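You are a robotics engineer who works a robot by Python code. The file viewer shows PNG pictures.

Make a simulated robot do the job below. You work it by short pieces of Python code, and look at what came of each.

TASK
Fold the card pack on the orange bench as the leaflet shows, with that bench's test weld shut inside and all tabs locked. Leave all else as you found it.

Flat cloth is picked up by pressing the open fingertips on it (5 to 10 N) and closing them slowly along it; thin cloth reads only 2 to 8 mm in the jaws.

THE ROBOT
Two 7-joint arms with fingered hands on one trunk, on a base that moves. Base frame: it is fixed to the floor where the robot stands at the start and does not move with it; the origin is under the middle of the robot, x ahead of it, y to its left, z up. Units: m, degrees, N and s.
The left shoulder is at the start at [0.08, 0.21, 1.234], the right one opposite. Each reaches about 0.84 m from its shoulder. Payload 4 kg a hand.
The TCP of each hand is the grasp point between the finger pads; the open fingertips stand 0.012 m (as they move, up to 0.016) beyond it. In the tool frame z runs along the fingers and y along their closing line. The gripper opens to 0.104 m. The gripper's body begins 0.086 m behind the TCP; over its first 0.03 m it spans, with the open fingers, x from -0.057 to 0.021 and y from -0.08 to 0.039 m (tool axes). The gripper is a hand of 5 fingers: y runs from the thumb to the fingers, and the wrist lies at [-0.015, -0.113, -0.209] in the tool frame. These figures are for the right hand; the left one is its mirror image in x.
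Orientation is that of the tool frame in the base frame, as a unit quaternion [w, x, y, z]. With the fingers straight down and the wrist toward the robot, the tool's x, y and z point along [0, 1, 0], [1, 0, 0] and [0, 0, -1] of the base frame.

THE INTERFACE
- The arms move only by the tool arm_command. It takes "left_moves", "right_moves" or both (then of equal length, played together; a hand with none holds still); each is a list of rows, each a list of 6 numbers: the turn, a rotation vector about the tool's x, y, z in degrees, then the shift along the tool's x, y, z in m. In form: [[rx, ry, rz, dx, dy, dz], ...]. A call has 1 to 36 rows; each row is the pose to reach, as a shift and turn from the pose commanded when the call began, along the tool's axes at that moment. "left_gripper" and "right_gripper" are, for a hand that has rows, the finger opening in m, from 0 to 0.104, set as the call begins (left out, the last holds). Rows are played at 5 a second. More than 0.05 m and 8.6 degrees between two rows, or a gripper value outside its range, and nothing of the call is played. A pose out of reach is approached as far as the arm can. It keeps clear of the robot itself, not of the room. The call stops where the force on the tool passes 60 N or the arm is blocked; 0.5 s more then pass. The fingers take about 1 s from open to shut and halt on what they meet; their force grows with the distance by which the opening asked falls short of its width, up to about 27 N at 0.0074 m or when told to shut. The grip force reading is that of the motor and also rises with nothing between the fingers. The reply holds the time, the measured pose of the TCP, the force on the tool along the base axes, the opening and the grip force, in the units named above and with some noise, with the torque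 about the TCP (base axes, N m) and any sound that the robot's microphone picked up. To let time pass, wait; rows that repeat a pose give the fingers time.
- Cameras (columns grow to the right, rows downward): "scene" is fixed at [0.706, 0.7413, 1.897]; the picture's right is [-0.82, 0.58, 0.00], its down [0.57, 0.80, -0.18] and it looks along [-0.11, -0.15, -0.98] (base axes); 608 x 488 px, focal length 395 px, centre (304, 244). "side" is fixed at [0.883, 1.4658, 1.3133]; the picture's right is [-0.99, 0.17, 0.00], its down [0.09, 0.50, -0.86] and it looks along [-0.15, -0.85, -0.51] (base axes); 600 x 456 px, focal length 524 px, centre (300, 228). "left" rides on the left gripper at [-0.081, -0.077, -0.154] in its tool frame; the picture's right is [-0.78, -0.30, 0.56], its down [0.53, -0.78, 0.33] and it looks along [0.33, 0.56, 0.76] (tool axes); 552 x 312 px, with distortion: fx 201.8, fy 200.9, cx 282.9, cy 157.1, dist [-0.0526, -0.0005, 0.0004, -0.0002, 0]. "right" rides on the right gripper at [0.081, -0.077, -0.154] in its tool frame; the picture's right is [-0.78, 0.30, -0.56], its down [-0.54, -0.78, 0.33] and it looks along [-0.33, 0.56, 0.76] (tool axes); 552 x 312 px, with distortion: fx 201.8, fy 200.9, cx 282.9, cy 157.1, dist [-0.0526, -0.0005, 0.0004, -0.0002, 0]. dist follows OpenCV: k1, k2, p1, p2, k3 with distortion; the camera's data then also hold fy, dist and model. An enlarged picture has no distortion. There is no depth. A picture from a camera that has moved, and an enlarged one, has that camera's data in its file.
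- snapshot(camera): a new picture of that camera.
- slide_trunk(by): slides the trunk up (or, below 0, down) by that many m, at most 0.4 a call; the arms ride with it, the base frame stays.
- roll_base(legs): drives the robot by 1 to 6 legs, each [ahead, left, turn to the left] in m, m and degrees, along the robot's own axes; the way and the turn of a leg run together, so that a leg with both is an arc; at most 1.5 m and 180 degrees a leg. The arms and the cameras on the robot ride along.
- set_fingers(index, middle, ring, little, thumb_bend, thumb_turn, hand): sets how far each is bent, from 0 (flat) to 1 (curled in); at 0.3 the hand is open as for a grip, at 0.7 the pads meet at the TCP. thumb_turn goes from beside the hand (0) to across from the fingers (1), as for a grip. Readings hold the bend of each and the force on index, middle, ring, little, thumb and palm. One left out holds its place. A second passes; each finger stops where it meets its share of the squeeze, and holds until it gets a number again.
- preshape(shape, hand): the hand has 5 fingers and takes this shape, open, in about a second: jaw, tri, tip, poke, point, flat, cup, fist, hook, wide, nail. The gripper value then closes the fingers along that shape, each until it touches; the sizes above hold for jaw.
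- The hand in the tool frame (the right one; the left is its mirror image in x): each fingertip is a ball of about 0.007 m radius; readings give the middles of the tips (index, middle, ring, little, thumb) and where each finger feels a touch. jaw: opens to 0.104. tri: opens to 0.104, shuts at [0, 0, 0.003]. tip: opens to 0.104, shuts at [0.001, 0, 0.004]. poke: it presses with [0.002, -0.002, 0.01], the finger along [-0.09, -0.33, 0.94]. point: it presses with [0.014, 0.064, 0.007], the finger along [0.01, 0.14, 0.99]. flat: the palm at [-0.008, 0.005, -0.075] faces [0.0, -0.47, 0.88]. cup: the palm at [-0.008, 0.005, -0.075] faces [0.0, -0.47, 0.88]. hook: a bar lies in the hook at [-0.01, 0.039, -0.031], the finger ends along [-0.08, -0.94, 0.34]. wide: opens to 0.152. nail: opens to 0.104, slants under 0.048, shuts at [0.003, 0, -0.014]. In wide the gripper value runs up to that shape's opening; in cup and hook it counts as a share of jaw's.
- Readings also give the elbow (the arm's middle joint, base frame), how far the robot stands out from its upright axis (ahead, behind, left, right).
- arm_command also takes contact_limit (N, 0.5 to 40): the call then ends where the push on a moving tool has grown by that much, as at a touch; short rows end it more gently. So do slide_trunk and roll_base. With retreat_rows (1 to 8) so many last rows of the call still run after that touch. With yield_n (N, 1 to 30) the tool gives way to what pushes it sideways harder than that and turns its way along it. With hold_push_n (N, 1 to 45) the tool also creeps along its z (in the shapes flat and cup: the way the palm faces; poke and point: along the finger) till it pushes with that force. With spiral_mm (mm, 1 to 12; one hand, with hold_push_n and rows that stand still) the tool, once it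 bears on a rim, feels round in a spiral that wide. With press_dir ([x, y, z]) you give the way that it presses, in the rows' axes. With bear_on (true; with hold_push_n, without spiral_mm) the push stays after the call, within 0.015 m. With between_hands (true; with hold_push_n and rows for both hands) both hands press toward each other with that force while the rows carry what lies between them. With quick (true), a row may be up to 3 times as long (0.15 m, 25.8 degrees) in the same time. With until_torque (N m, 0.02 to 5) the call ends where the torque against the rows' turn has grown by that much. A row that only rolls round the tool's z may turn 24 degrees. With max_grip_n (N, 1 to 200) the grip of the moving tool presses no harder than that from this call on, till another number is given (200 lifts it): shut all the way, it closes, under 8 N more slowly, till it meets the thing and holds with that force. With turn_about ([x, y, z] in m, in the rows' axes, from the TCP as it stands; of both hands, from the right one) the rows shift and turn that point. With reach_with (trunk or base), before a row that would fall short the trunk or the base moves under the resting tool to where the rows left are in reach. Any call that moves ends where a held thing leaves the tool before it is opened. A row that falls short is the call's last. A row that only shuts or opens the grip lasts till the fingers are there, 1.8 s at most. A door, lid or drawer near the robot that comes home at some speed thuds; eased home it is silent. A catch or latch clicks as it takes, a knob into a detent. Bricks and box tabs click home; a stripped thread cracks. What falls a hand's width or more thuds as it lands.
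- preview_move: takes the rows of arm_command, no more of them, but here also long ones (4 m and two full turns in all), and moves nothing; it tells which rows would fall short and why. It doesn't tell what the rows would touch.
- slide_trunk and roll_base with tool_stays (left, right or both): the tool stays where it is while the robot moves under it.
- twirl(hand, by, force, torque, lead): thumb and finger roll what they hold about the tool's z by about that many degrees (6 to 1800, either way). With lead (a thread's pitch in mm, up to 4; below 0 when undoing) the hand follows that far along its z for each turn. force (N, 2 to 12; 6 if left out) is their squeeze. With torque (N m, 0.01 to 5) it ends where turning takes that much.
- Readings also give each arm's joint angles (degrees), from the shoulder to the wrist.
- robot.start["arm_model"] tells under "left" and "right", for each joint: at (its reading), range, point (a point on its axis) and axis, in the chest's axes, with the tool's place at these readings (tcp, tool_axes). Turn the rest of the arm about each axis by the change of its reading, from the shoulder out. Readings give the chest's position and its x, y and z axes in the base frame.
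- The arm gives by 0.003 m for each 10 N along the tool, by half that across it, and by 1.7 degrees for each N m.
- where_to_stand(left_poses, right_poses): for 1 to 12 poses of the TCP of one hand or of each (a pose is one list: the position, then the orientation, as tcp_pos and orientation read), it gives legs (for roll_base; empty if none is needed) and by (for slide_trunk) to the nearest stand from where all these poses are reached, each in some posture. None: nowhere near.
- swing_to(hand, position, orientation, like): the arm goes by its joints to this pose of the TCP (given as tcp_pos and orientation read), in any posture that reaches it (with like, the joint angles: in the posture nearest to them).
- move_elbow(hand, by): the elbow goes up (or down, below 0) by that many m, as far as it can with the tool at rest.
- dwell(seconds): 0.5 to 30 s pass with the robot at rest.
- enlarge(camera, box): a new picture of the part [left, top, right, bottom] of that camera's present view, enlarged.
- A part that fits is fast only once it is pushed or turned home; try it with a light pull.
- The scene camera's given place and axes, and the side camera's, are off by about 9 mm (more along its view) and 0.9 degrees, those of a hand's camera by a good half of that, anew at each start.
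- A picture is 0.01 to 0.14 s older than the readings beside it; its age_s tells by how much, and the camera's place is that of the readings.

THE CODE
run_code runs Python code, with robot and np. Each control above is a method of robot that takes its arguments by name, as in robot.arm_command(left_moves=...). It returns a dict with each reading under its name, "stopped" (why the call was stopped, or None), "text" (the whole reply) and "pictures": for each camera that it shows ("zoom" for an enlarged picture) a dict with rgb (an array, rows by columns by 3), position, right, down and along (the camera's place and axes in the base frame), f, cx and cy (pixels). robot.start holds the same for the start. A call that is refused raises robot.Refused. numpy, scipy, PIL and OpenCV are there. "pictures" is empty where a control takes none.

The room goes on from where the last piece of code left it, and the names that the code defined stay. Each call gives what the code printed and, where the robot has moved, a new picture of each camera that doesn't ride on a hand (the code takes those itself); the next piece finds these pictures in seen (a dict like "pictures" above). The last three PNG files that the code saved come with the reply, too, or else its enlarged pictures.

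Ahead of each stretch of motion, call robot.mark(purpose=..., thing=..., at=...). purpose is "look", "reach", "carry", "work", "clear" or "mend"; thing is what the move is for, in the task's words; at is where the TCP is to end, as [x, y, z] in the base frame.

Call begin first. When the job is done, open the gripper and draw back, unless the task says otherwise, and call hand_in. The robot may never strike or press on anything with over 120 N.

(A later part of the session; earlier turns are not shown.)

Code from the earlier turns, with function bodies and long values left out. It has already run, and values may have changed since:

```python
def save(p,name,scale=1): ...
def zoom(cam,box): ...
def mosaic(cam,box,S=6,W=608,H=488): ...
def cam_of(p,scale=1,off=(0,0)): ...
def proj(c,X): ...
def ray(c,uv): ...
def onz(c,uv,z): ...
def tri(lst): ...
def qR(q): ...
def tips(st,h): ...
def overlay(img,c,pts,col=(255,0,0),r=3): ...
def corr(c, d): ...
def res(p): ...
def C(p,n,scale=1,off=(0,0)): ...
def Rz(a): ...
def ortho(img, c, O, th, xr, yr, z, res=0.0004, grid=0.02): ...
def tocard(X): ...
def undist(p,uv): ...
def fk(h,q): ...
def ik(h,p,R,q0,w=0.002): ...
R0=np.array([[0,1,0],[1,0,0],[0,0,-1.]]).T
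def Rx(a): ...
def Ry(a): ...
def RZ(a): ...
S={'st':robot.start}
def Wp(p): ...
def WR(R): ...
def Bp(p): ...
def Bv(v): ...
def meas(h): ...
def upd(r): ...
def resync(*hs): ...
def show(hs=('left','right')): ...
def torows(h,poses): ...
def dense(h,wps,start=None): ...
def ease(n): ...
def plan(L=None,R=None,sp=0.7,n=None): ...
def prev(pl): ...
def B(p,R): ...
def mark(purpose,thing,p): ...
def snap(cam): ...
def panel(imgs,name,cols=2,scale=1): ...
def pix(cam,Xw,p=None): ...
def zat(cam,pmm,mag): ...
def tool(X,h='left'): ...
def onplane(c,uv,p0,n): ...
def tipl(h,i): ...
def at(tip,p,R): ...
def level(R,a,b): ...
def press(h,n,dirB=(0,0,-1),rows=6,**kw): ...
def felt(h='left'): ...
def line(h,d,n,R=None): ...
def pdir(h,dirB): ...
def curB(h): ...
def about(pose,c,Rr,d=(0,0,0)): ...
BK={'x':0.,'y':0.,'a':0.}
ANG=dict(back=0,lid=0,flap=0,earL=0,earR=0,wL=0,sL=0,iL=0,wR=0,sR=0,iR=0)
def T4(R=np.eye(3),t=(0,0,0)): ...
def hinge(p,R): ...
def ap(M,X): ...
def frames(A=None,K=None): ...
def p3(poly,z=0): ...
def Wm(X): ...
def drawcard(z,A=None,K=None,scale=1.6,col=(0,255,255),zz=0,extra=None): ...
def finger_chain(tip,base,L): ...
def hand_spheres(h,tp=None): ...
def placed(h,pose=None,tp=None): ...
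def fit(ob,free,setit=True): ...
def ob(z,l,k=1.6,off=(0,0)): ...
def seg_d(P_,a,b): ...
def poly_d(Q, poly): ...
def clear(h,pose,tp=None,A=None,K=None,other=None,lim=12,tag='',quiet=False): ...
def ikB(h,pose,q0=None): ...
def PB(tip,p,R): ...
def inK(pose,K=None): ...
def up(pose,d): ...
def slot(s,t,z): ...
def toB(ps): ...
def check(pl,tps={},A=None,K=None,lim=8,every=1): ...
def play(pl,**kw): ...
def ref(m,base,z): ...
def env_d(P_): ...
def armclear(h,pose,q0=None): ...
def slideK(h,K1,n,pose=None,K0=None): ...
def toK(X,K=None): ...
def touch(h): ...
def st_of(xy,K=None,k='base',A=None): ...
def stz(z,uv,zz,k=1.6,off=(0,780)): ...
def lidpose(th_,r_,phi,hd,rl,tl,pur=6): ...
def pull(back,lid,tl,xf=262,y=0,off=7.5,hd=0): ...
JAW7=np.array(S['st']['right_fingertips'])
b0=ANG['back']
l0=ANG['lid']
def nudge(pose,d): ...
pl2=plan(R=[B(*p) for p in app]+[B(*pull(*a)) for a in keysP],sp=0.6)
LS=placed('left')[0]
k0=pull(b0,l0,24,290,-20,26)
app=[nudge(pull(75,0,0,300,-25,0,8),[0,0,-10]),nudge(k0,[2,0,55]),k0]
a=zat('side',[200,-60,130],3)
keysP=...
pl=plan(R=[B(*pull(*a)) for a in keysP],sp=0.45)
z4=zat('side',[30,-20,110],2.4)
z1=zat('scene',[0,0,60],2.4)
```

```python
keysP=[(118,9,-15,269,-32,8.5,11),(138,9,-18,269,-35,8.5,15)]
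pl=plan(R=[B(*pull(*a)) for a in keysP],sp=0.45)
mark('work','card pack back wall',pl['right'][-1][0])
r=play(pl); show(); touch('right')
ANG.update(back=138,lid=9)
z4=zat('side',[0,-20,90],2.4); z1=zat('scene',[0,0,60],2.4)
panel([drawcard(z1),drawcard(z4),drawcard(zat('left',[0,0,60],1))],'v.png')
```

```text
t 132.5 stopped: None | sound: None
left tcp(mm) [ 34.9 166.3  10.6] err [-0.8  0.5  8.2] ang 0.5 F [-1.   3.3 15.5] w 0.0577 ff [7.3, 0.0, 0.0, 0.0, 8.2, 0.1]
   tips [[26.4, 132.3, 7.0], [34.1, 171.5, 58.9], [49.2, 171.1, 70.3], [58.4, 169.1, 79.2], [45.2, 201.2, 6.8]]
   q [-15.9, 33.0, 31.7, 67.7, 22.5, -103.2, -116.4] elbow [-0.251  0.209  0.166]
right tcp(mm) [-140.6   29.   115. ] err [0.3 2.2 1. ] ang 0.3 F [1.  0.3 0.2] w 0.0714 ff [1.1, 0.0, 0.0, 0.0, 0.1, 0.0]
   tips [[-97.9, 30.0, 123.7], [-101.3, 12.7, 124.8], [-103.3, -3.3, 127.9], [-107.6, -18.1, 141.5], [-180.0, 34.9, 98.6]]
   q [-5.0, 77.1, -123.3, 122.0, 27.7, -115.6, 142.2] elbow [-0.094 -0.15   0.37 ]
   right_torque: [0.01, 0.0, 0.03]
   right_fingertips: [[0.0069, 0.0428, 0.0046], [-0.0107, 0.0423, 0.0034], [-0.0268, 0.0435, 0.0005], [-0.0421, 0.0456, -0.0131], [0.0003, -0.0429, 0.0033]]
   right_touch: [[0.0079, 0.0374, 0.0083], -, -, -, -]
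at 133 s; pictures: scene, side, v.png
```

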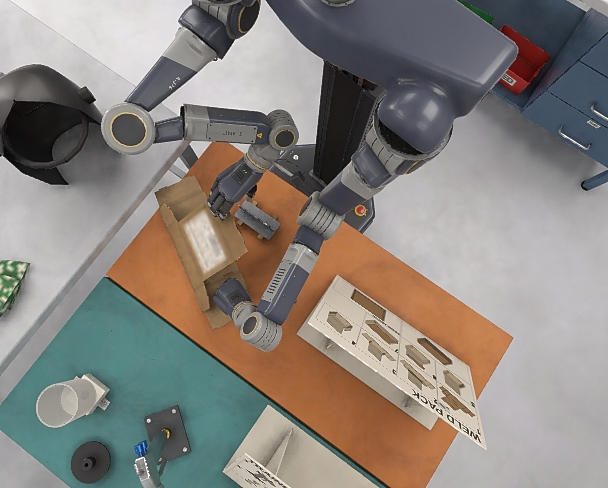

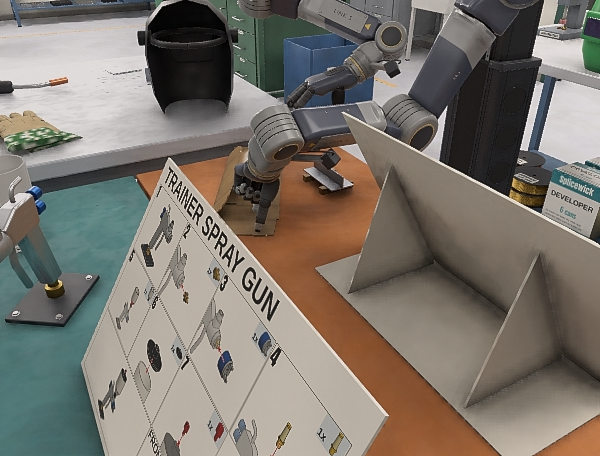

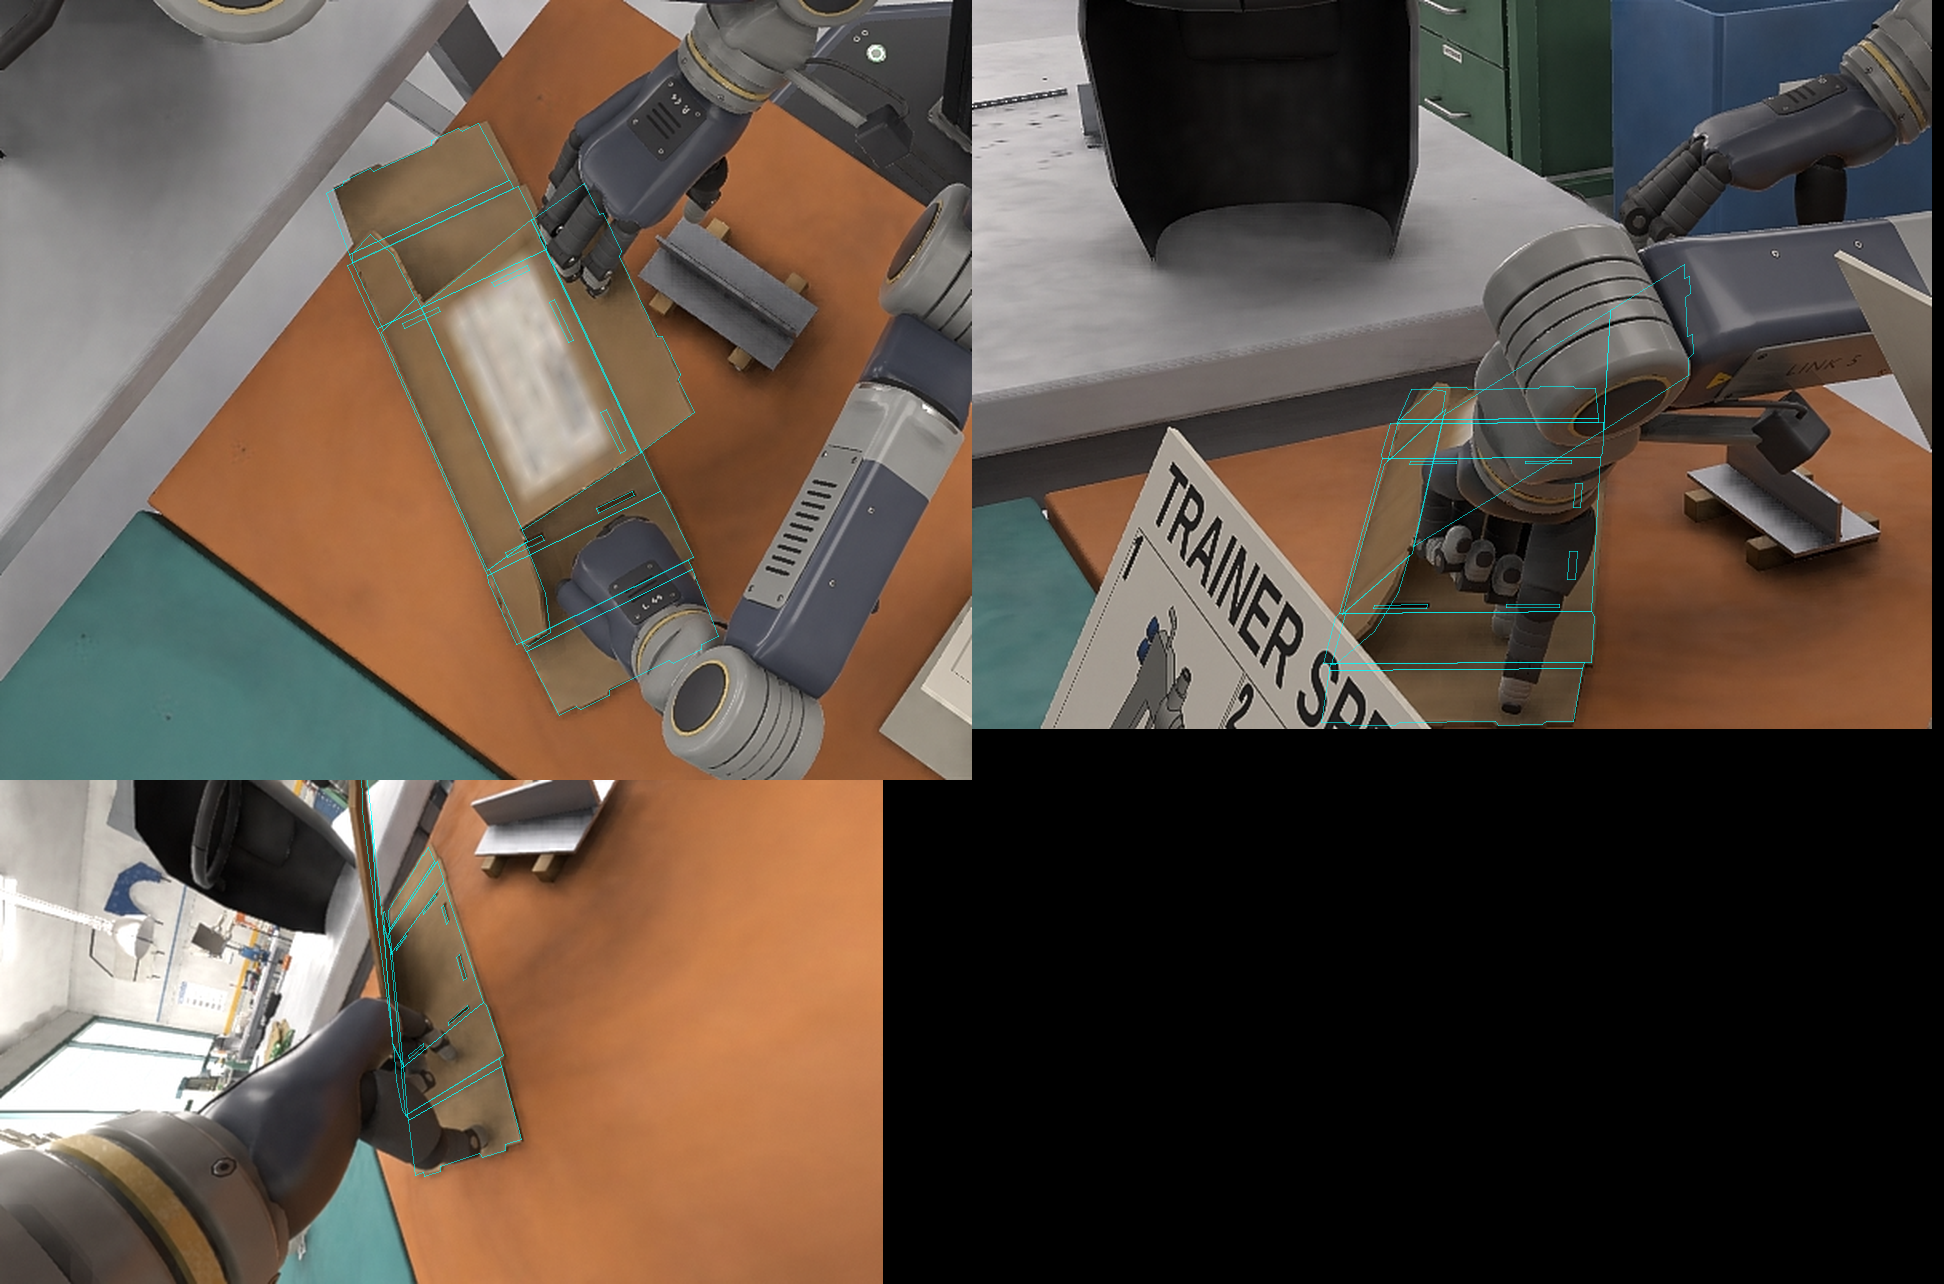

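```python
fit(ob(z1,[((694,412),'flap',(291,84.2)),((641,453),'flap',(239.5,87)),((522,527),'lid',(119.5,87.3,-2.7)),((424,303),'lid',(119.5,-87.3,-2.7)),((333,189),'iR',(60.6,-209)),((488,121),'iR',(-60.6,-209)),((559,713),'iL',(60.6,209))]),['x','y','a','back','lid'])
keysP=[(118,6,-15,269,-32,8.5,11),(100,3,-10,269,-30,8,7)]
pl=plan(R=[B(*pull(*a)) for a in keysP],sp=0.4)
mark('work','card pack back wall',pl['right'][-1][0])
r=play(pl); show(['right']); touch('right')
ANG.update(back=100,lid=3)
z4=zat('side',[30,-20,110],2.4); z1=zat('scene',[0,0,60],2.4)
panel([drawcard(z1),drawcard(z4)],'v.png')
```

```text
{'x': np.float64(-5.8), 'y': np.float64(7.5), 'a': np.float64(-23.7), 'back': np.float64(138.3), 'lid': np.float64(7.1)} res [-0.1  0.5  0.2 -0.6  0.   1.   0.2  0.4  0.4 -0.8 -0.8 -0.4  0.1 -0.1]
t 135.0 stopped: None | sound: None
right tcp(mm) [-24.4  -9.8 195.2] err [0.8 0.9 0.5] ang 0.3 F [ 0.5 -0.   0.4] w 0.073 ff [0.2, 0.0, 0.0, 0.0, 0.0, 0.1]
   tips [[18.2, -16.2, 197.7], [13.0, -32.3, 199.3], [8.9, -47.9, 202.4], [4.2, -62.4, 216.2], [-64.2, 2.5, 184.4]]
   q [16.8, 96.5, -105.8, 115.5, 47.2, -95.5, 119.1] elbow [-0.112 -0.265  0.47 ]
   right_torque: [0.01, -0.01, 0.0]
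   right_fingertips: [[0.0063, 0.0424, 0.0049], [-0.0107, 0.0423, 0.0034], [-0.0268, 0.0435, 0.0005], [-0.0421, 0.0456, -0.0131], [0.0003, -0.0429, 0.0033]]
at 135 s; pictures: scene, side, v.png
```

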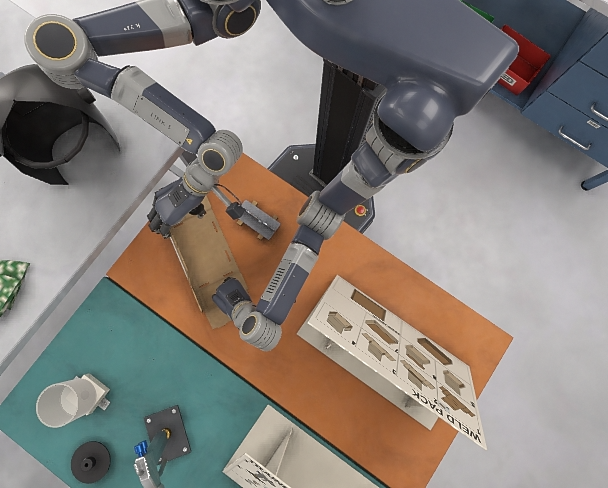

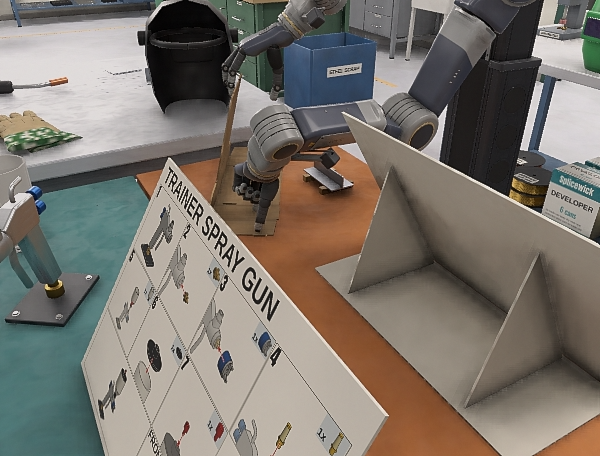

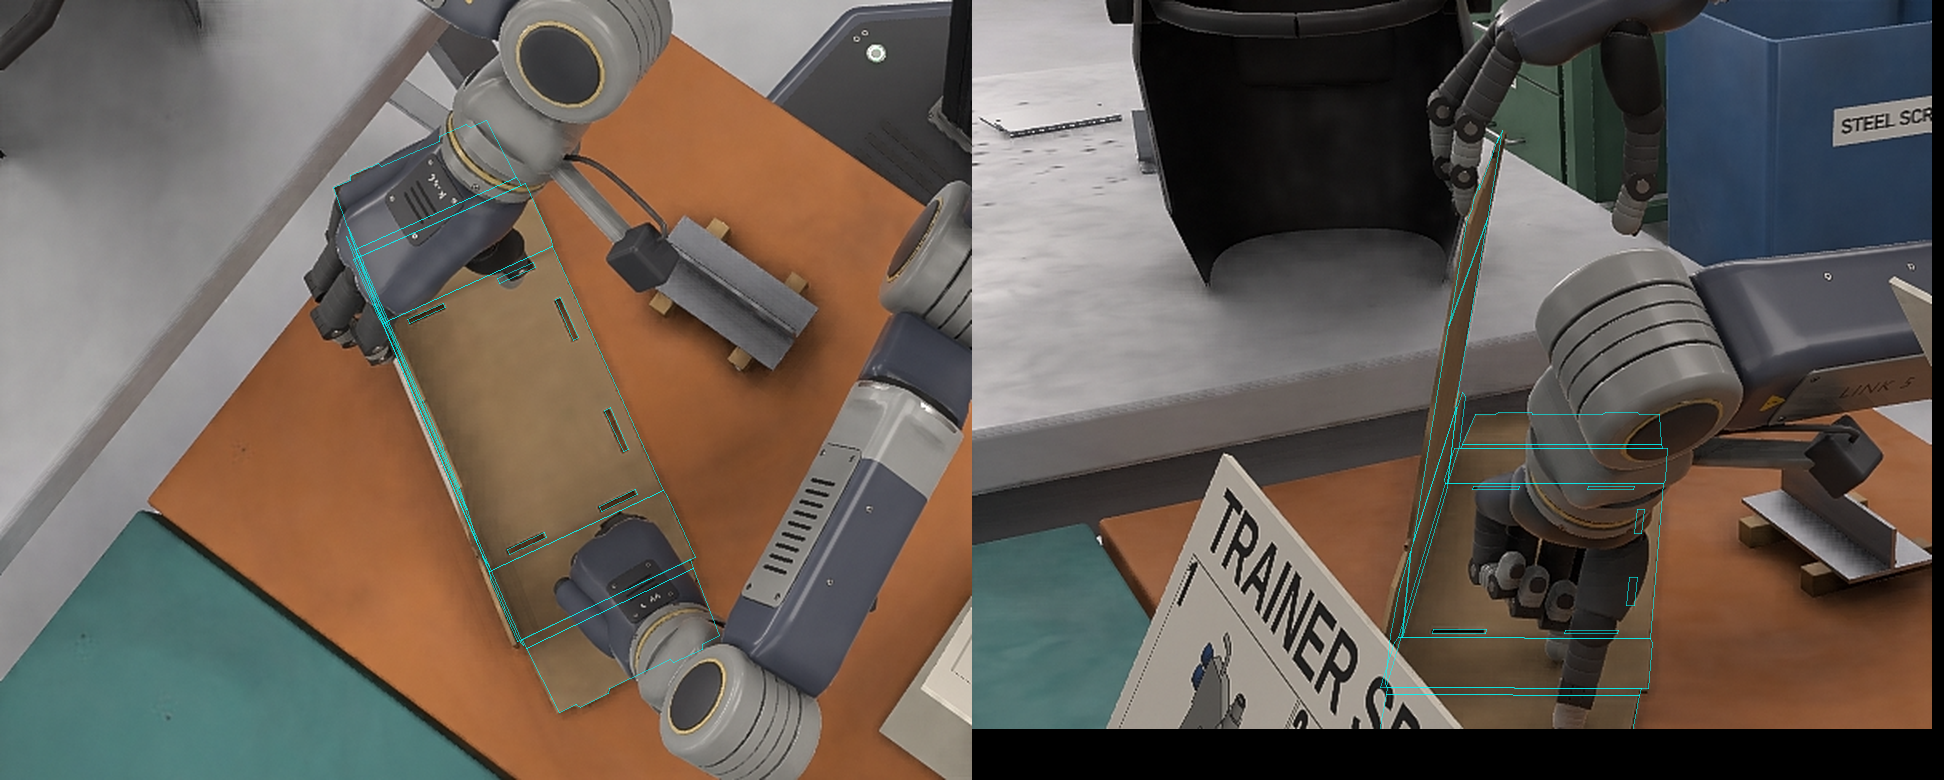

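```python
keysP=[(88,0,-6,271,-45,9,4),(82,0,-4,273,-70,10,2)]
pl=plan(R=[B(*pull(*a)) for a in keysP],sp=0.35)
mark('clear','card pack lid',pl['right'][-1][0])
r=play(pl); show(['right']); touch('right')
r=upd(robot.move_elbow(hand='right',by=-0.22)); show(['right'])
ANG.update(back=90,lid=1)
z4=zat('side',[30,-20,110],2.4); z1=zat('scene',[0,0,60],2.4)
panel([drawcard(z1),drawcard(z4)],'v.png')
```

```text
t 136.8 stopped: None | sound: None
right tcp(mm) [ 27.8 -74.  202.1] err [-0.4 -0.2  0.1] ang 0.2 F [-0.3  0.6  0. ] w 0.0713 ff [0.2, 0.0, 0.0, 0.0, 0.0, 0.0]
   tips [[68.4, -83.5, 201.1], [63.4, -99.5, 201.8], [58.4, -114.8, 204.8], [53.8, -129.4, 218.5], [-11.6, -58.1, 195.7]]
   q [30.7, 98.6, -102.1, 108.5, 53.6, -84.6, 104.9] elbow [-0.15  -0.326  0.477]
   right_torque: [0.0, -0.02, -0.02]
   right_fingertips: [[0.006, 0.0411, 0.0039], [-0.0107, 0.0423, 0.0034], [-0.0268, 0.0435, 0.0005], [-0.0421, 0.0456, -0.0131], [0.0003, -0.0429, 0.0033]]
t 138.6 stopped: None | sound: None
right tcp(mm) [ 28.  -72.2 201.8] err [-0.2  1.5 -0.2] ang 0.2 F [-0.3  0.1 -0.8] w 0.0713 ff [0.0, 0.0, 0.0, 0.0, 0.0, 0.1]
   tips [[68.5, -81.9, 200.6], [63.5, -97.8, 201.3], [58.5, -113.2, 204.3], [53.9, -127.8, 218.1], [-11.5, -56.3, 195.5]]
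   q [27.7, 57.2, -69.6, 108.4, 17.6, -109.5, 71.1] elbow [-0.184 -0.287  0.261]
at 139 s; pictures: scene, side, v.png
```

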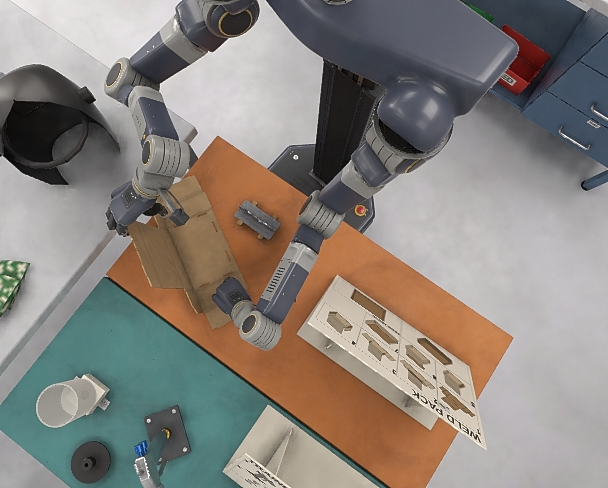

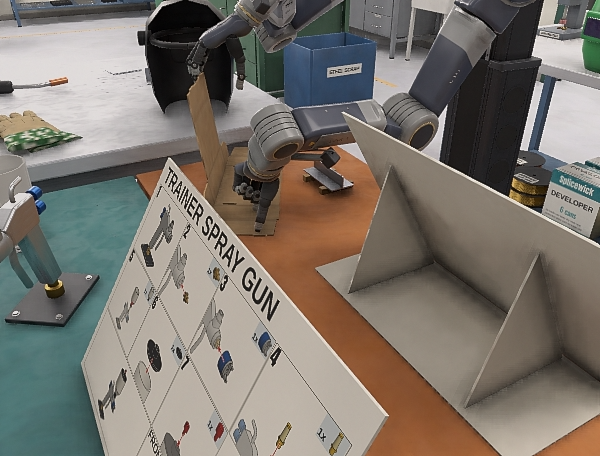

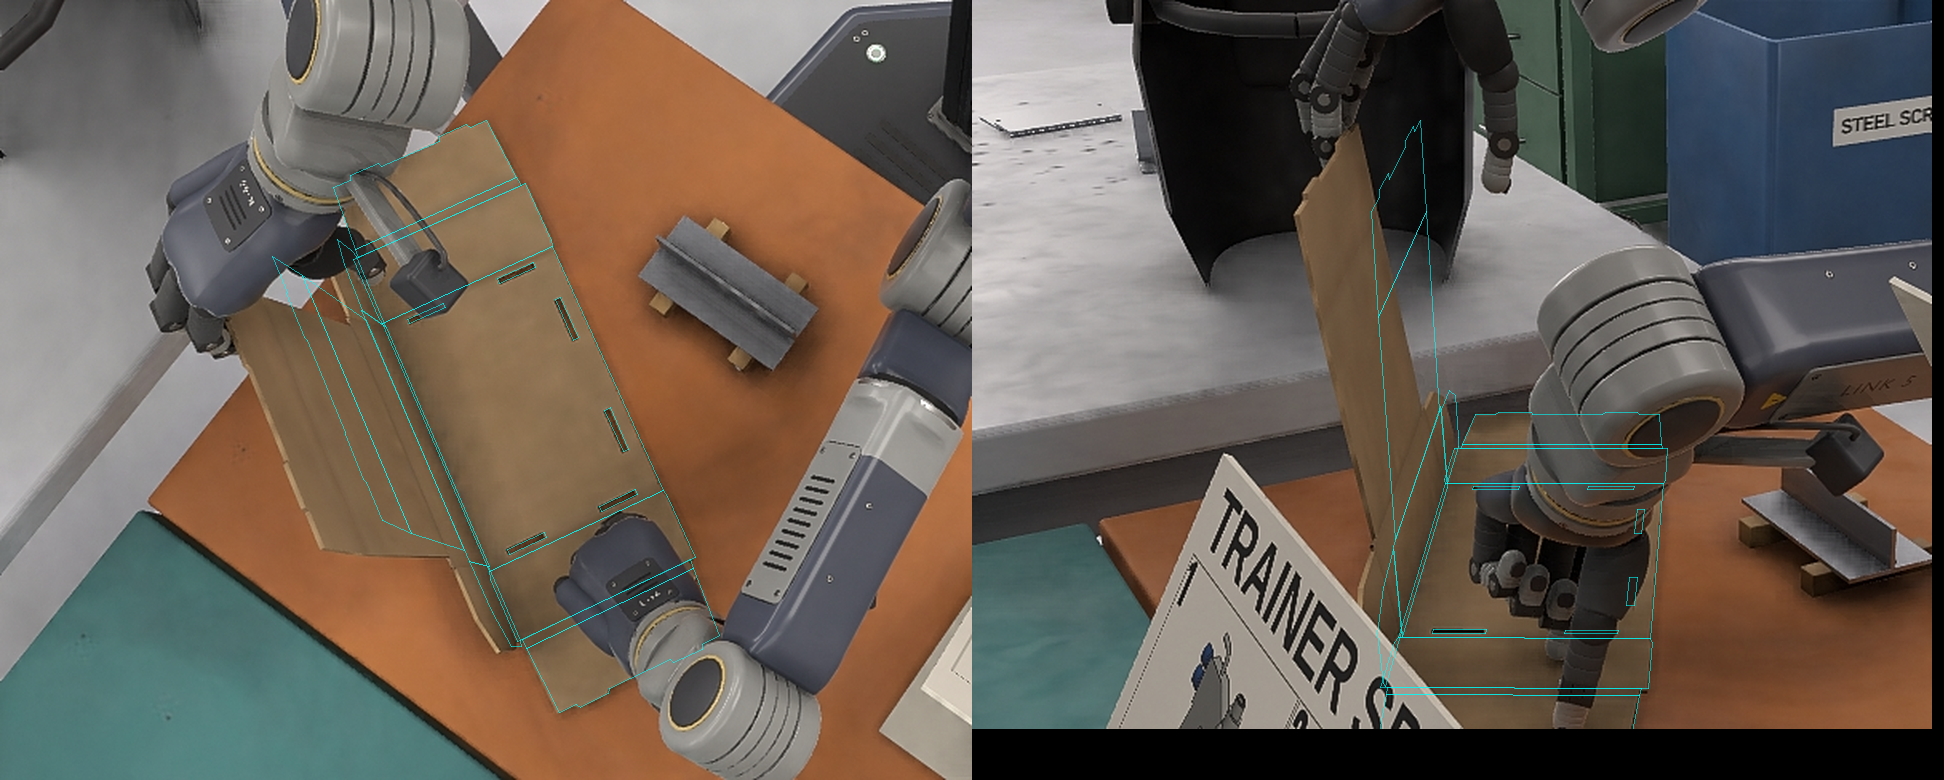

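```python
fit(ob(z4,[((1360,123),'flap',(291,-84.2)),((1300,212),'flap',(291,84.2))],off=(972,0))+ob(z1,[((326,549),'flap',(291,84.2)),((503,651),'earL',(101.6,157))]),['back','lid'])
def earpose(side,e,rad=46,hgt=26,off=7.5,tl=0,hd=0,rl=0,tp=None,back=None):
    s=1 if side=='L' else -1
    M=frames({'ear'+side:e,'back':ANG['back'] if back is None else back},dict(x=0,y=0,a=0))['ear'+side]
    return inK(PB((JAW7[0]*[-s,1,1] if tp is None else tp)*1000,ap(M,(66.5+hgt,s*(95.5+rad),-2.7-off)),RZ(-s*hd)@Rx(-s*rl)@Ry(-tl)@R0))
LS=placed('left')[0]; q0=[27,40,-50,100,17,-100,50]
keysE=[(0,42,27,16,0,0,0),(5,42,27,7.5,0,0,0),(30,44,27,7.5,3,8,0),(60,45,26,7.5,6,15,0),(90,46,25,7.5,9,20,0),(120,46,24,7.5,12,22,0),(145,46,24,7.5,15,22,0)]
for a in keysE:
    ps=earpose('R',*a); clear('right',ps,JAW7,A=dict(earR=a[0]),other=LS,lim=10,tag=str(a)); o=armclear('right',ps,q0); q0=o[0]; print('    ',o)
```

```text
{'back': np.float64(79.9), 'lid': np.float64(2.8)} res [-1.   0.8  0.4  2.3  0.4 -1.2  0.1 -0.5]
(0, 42, 27, 16, 0, 0, 0) {'slab:f3tip': 3.2, 'slab:f3': 7.3, 'earR:f0': 8.9, 'earR:f0tip': 9.0, 'earR:f1tip': 9.4}
     (array([ 34.,   1., -45., 106., -20., -76.,  34.]), np.float64(0.0), array([-407., -166.,  129.]), array([-131., -111.,  235.]), {})
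(5, 42, 27, 7.5, 0, 0, 0) {'earR:f0tip': 0.5, 'earR:f0': 1.0, 'earR:f1tip': 2.3, 'earR:f1': 8.2, 'slab:f3tip': 8.5}
     (array([ 34.,  -1., -45., 108., -21., -76.,  34.]), np.float64(0.0), array([-418., -158.,  130.]), array([-142., -106.,  237.]), {})
(30, 44, 27, 7.5, 3, 8, 0) {'earR:f0': -0.9, 'earR:f0tip': 0.0}
     (array([ 34., -11., -39., 113., -20., -67.,  19.]), np.float64(0.0), array([-460., -128.,  138.]), array([-174., -117.,  232.]), {})
(60, 45, 26, 7.5, 6, 15, 0) {'earR:f0': -2.4, 'earR:f0tip': -0.7}
     (array([ 31., -18., -34., 116., -17., -59.,  10.]), np.float64(0.0), array([-491., -111.,  149.]), array([-200., -116.,  226.]), {})
(90, 46, 25, 7.5, 9, 20, 0) {'earR:f0': -2.2, 'earR:f0tip': -0.7}
     (array([ 28., -21., -33., 116., -16., -52.,   6.]), np.float64(0.0), array([-506., -109.,  155.]), array([-212., -107.,  217.]), {})
(120, 46, 24, 7.5, 12, 22, 0) {'earR:f0': -0.5, 'earR:f0tip': 0.2, 'wR:thtip': 5.3, 'earR:f1': 6.2, 'earR:f1tip': 8.5, 'bench:thtip': 8.8}
     (array([ 28., -20., -35., 113., -18., -48.,   9.]), np.float64(0.0), array([-505., -112.,  154.]), array([-210.,  -92.,  206.]), {})
(145, 46, 24, 7.5, 15, 22, 0) {'base:thtip': -0.9, 'wR:thtip': -0.9, 'earR:f0tip': 0.5, 'earR:f1': 0.6, 'earR:f0': 1.5, 'earR:f1tip': 2.5, 'bench:thtip': 2.6, 'earR:f2tip': 7.7, 'earR:f2': 7.8}
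     (array([ 28., -19., -38., 109., -22., -43.,  13.]), np.float64(0.0), array([-498., -115.,  151.]), array([-202.,  -80.,  193.]), {})
at 139 s; pictures: none, as the robot has not moved
```

```python
keysE=[(0,40,28,17,0,0,0),(5,42,28,7.5,0,0,0),(30,44,28,8,0,8,0),(60,45,28,9,0,14,0),(90,46,28,9,2,18,0),(120,46,27,8.5,4,22,0),(148,46,27,8.5,5,28,0)]
k0=earpose('R',*keysE[0]); c0=curB('right')
app=[nudge(c0,[4,-42,-4]),nudge(k0,[8,-2,75]),k0]
pl=plan(R=[B(*p) for p in app],sp=0.5); check(pl,{'right':JAW7},lim=12)
for a in keysE: clear('right',earpose('R',*a),JAW7,A=dict(earR=a[0]),other=LS,lim=6,tag=str(a))
mark('reach','card pack right ear',pl['right'][-1][0])
r=play(pl); show(['right'])
z4=zat('side',[30,-60,90],2.6); z1=zat('scene',[0,-40,60],2.6); z2=zat('right',[20,-110,30],1.3)
panel([drawcard(z1),drawcard(z4),drawcard(z2)],'v.png')
```

```text
rows 11 [('r flap:f0', (2.6, 0)), ('r flap:f0tip', (3.2, 0)), ('r slab:f3tip', (3.4, 9)), ('r flap:f1tip', (4.1, 0)), ('r slab:f3', (8.8, 10)), ('r flap:f1', (8.9, 0)), ('r earR:f0tip', (9.2, 9)), ('r flap:f2tip', (9.3, 0)), ('r earR:f1tip', (9.6, 9)), ('r earR:f0', (9.9, 10)), ('r flap:f2', (10.8, 0))]
(0, 40, 28, 17, 0, 0, 0) {'slab:f3tip': 4.4}
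(5, 42, 28, 7.5, 0, 0, 0) {'earR:f0tip': 0.5, 'earR:f0': 1.0, 'earR:f1tip': 2.3}
(30, 44, 28, 8, 0, 8, 0) {'earR:f0': 0.3, 'earR:f0tip': 0.9}
(60, 45, 28, 9, 0, 14, 0) {'earR:f0': -0.3, 'earR:f0tip': 1.1}
(90, 46, 28, 9, 2, 18, 0) {'earR:f0': -1.2, 'earR:f0tip': 0.6}
(120, 46, 27, 8.5, 4, 22, 0) {'earR:f0': -1.3, 'earR:f0tip': 0.3, 'earR:f1': 5.4}
(148, 46, 27, 8.5, 5, 28, 0) {'earR:f1': -3.8, 'earR:f1tip': -0.5, 'earR:f0': -0.0, 'earR:f2': 0.3, 'earR:f0tip': 0.9, 'earR:f2tip': 1.9}
t 141.1 stopped: None | sound: None
right tcp(mm) [ -18.1 -142.    27.8] err [ 0.8 -1.   1.3] ang 0.2 F [ 0.6 -0.1  0.1] w 0.0723 ff [0.4, 0.0, 0.0, 0.0, 0.1, 0.0]
   tips [[23.9, -154.0, 24.3], [16.4, -168.8, 24.4], [11.0, -184.0, 27.3], [6.8, -198.8, 41.0], [-57.2, -124.6, 24.4]]
   q [63.5, 35.7, -101.7, 105.9, 0.5, -82.6, 68.9] elbow [-0.33  -0.326  0.189]
at 141 s; pictures: scene, side, v.png
```

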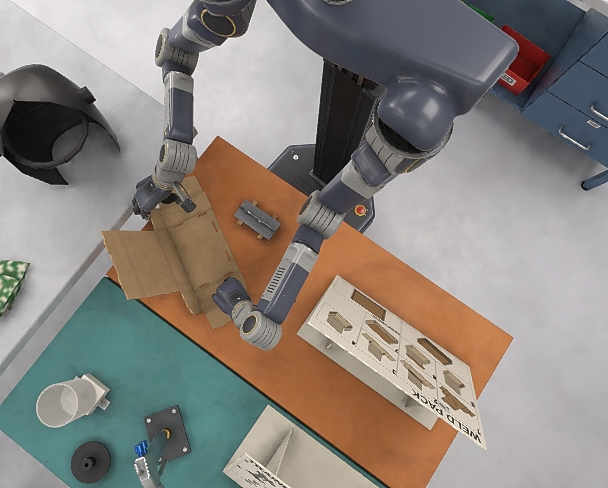

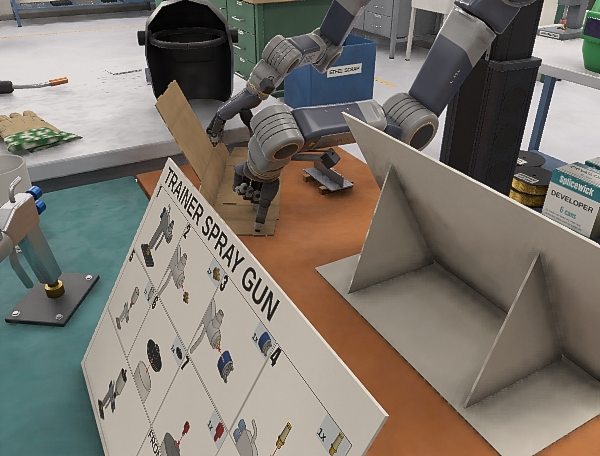

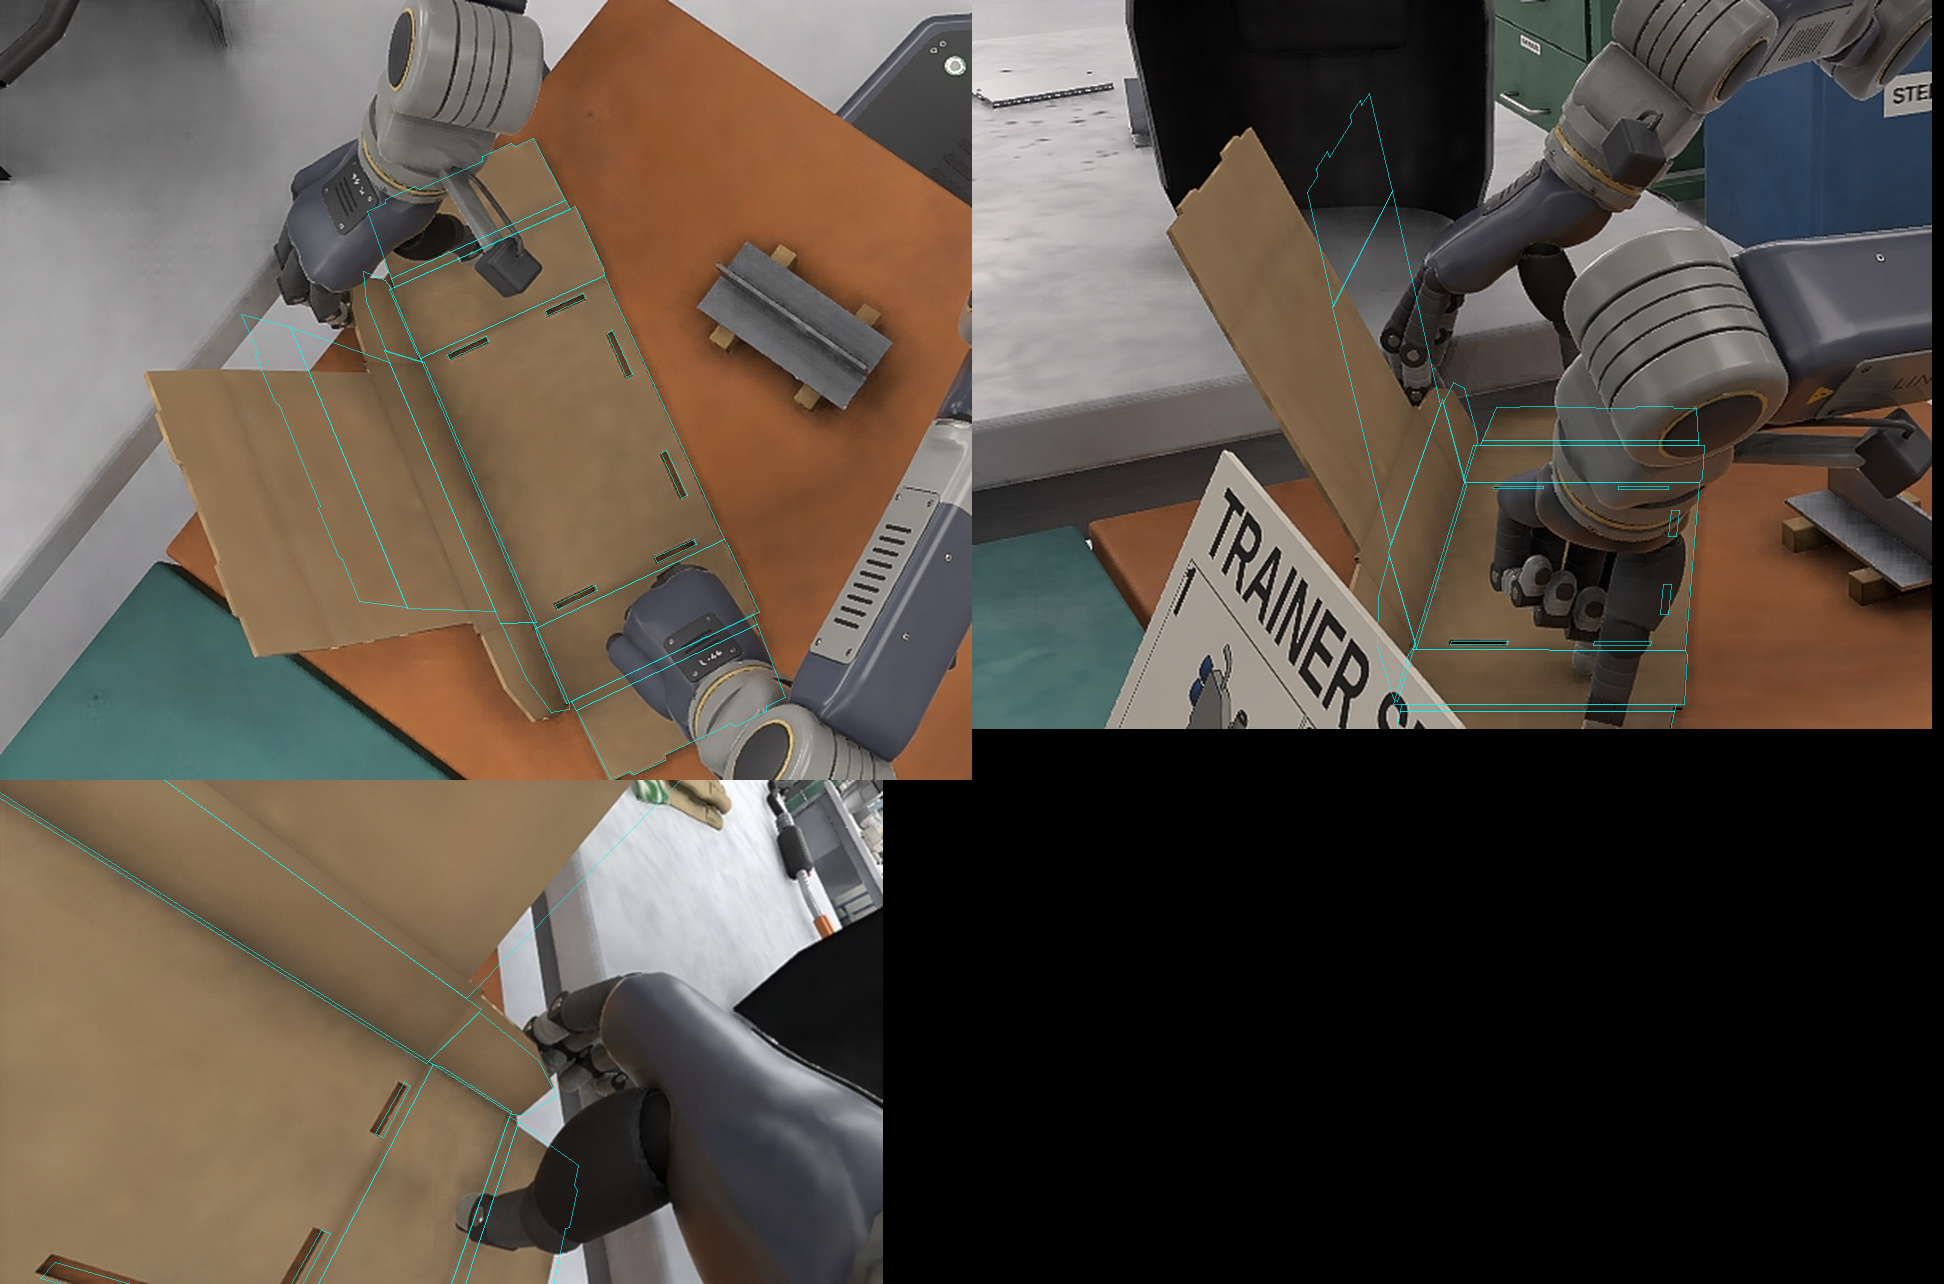

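```python
fit(ob(z4,[((1252,127),'flap',(291,-84.2)),((1170,232),'flap',(291,84.2))],off=(972,0))+ob(z1,[((257,655),'flap',(291,84.2)),((149,371),'flap',(291,-84.2)),((535,720),'earL',(101.6,157))]),['back','lid'])
print(toK(Bp(tips(S['st'],'right'))*1000))
def fing(p,hd,tl=0,rl=0,tp=None): return inK(PB((JAW7[0] if tp is None else tp)*1000,p,RZ(hd)@Rx(rl)@Ry(-tl)@R0))
keysE=[((74,-141,28),0),((55,-137,29),5),((40,-122,30),10),((32,-104,30),14),((31,-88,30),18)]
pl=plan(R=[B(*fing(*a)) for a in keysE],sp=0.3)
mark('work','card pack right ear',pl['right'][-1][0])
r=play(pl); show(['right']); touch('right')
ANG['earR']=110
z4=zat('side',[30,-60,90],2.6); z1=zat('scene',[0,-40,60],2.6); z2=zat('right',[20,-90,30],1.3)
panel([drawcard(z1),drawcard(z4),drawcard(z2)],'v.png')
```

```text
{'back': np.float64(61.3), 'lid': np.float64(5.3)} res [-0.7  1.4  0.9  0.4  2.1  0.4 -1.2  0.1  0.8  0.3]
[[  91.9303 -136.0105   24.2525]
 [  91.0356 -152.6104   24.3991]
 [  92.2401 -168.7018   27.3447]
 [  94.3417 -183.9627   40.9882]
 [   5.832  -141.6377   24.4477]]
t 143.7 stopped: None | sound: None
right tcp(mm) [-55.8 -85.7  34.4] err [-0.9  1.5  0.9] ang 0.3 F [-0.9 -1.   0.9] w 0.0717 ff [0.6, 0.0, 0.1, 0.0, 0.0, 0.0]
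   tips [[-13.9, -84.7, 30.5], [-14.8, -100.7, 31.1], [-15.3, -116.8, 34.0], [-14.8, -132.2, 47.7], [-98.5, -81.0, 31.0]]
   q [65.9, 37.3, -111.5, 113.1, 2.0, -78.1, 62.1] elbow [-0.335 -0.337  0.193]
   right_torque: [0.01, 0.01, -0.04]
   right_fingertips: [[0.0053, 0.0416, 0.0039], [-0.0107, 0.0423, 0.0034], [-0.0268, 0.0435, 0.0005], [-0.0421, 0.0456, -0.0131], [0.0003, -0.0429, 0.0033]]
   right_touch: [[0.013, 0.0506, -0.0107], -, -, -, -]
at 144 s; pictures: scene, side, v.png
```

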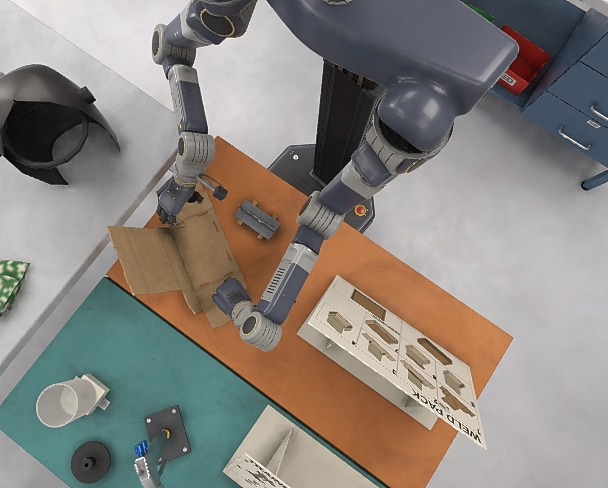

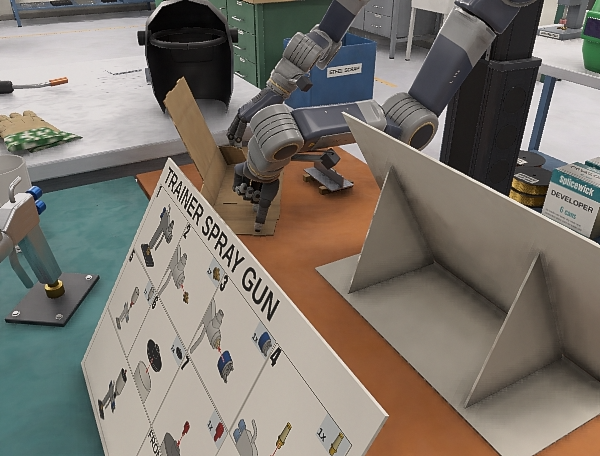

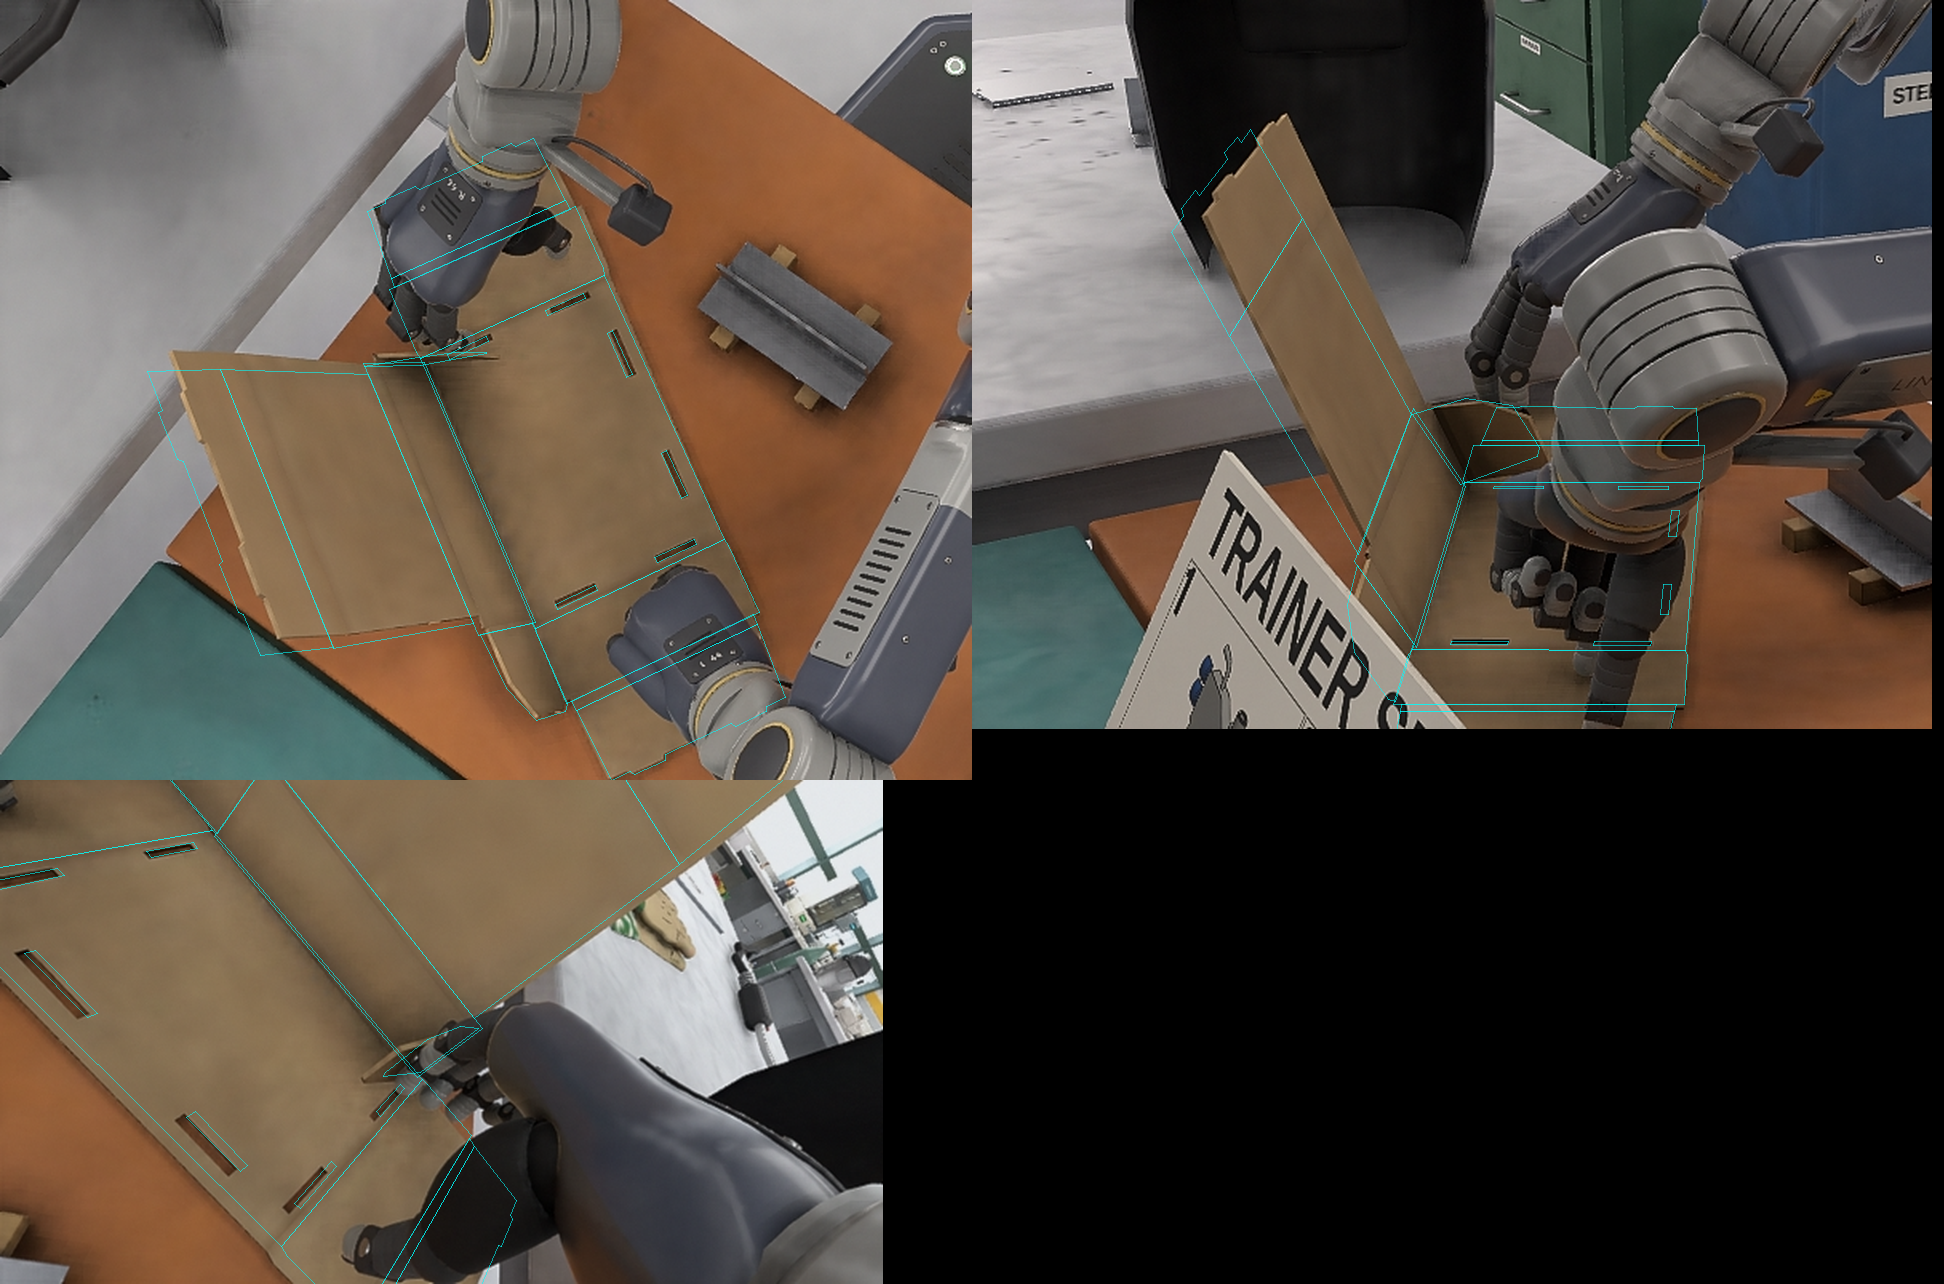

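```python
keysE=[((36,-73,30),22),((46,-61,30),28),((54,-56,30),32)]
pl=plan(R=[B(*fing(*a)) for a in keysE],sp=0.3)
mark('work','card pack right ear',pl['right'][-1][0])
r=play(pl); show(['right']); touch('right')
ANG.update(earR=150,back=64)
z4=zat('side',[30,-60,90],2.6); z1=zat('scene',[0,-40,60],2.6); z2=zat('right',[20,-70,30],1.3)
panel([drawcard(z1),drawcard(z4),drawcard(z2)],'v.png')
```

```text
t 145.8 stopped: None | sound: None
right tcp(mm) [-19.6 -77.3  34.6] err [-0.3  0.   1.1] ang 0.1 F [-1.7  0.3  0.6] w 0.0721 ff [0.0, 0.6, 0.0, 0.0, 0.0, 0.1]
   tips [[21.8, -65.8, 30.2], [23.5, -82.8, 30.4], [27.3, -97.4, 34.0], [31.6, -112.3, 47.5], [-62.1, -83.2, 31.3]]
   q [60.3, 43.9, -104.9, 107.0, 15.2, -66.1, 48.8] elbow [-0.304 -0.353  0.218]
   right_torque: [0.01, 0.01, -0.02]
   right_fingertips: [[0.0053, 0.0427, 0.0043], [-0.0118, 0.0419, 0.0041], [-0.0268, 0.0435, 0.0005], [-0.0421, 0.0456, -0.0131], [0.0003, -0.0429, 0.0033]]
   right_touch: [-, [-0.0121, 0.0596, -0.0036], -, -, -]
at 146 s; pictures: scene, side, v.png
```

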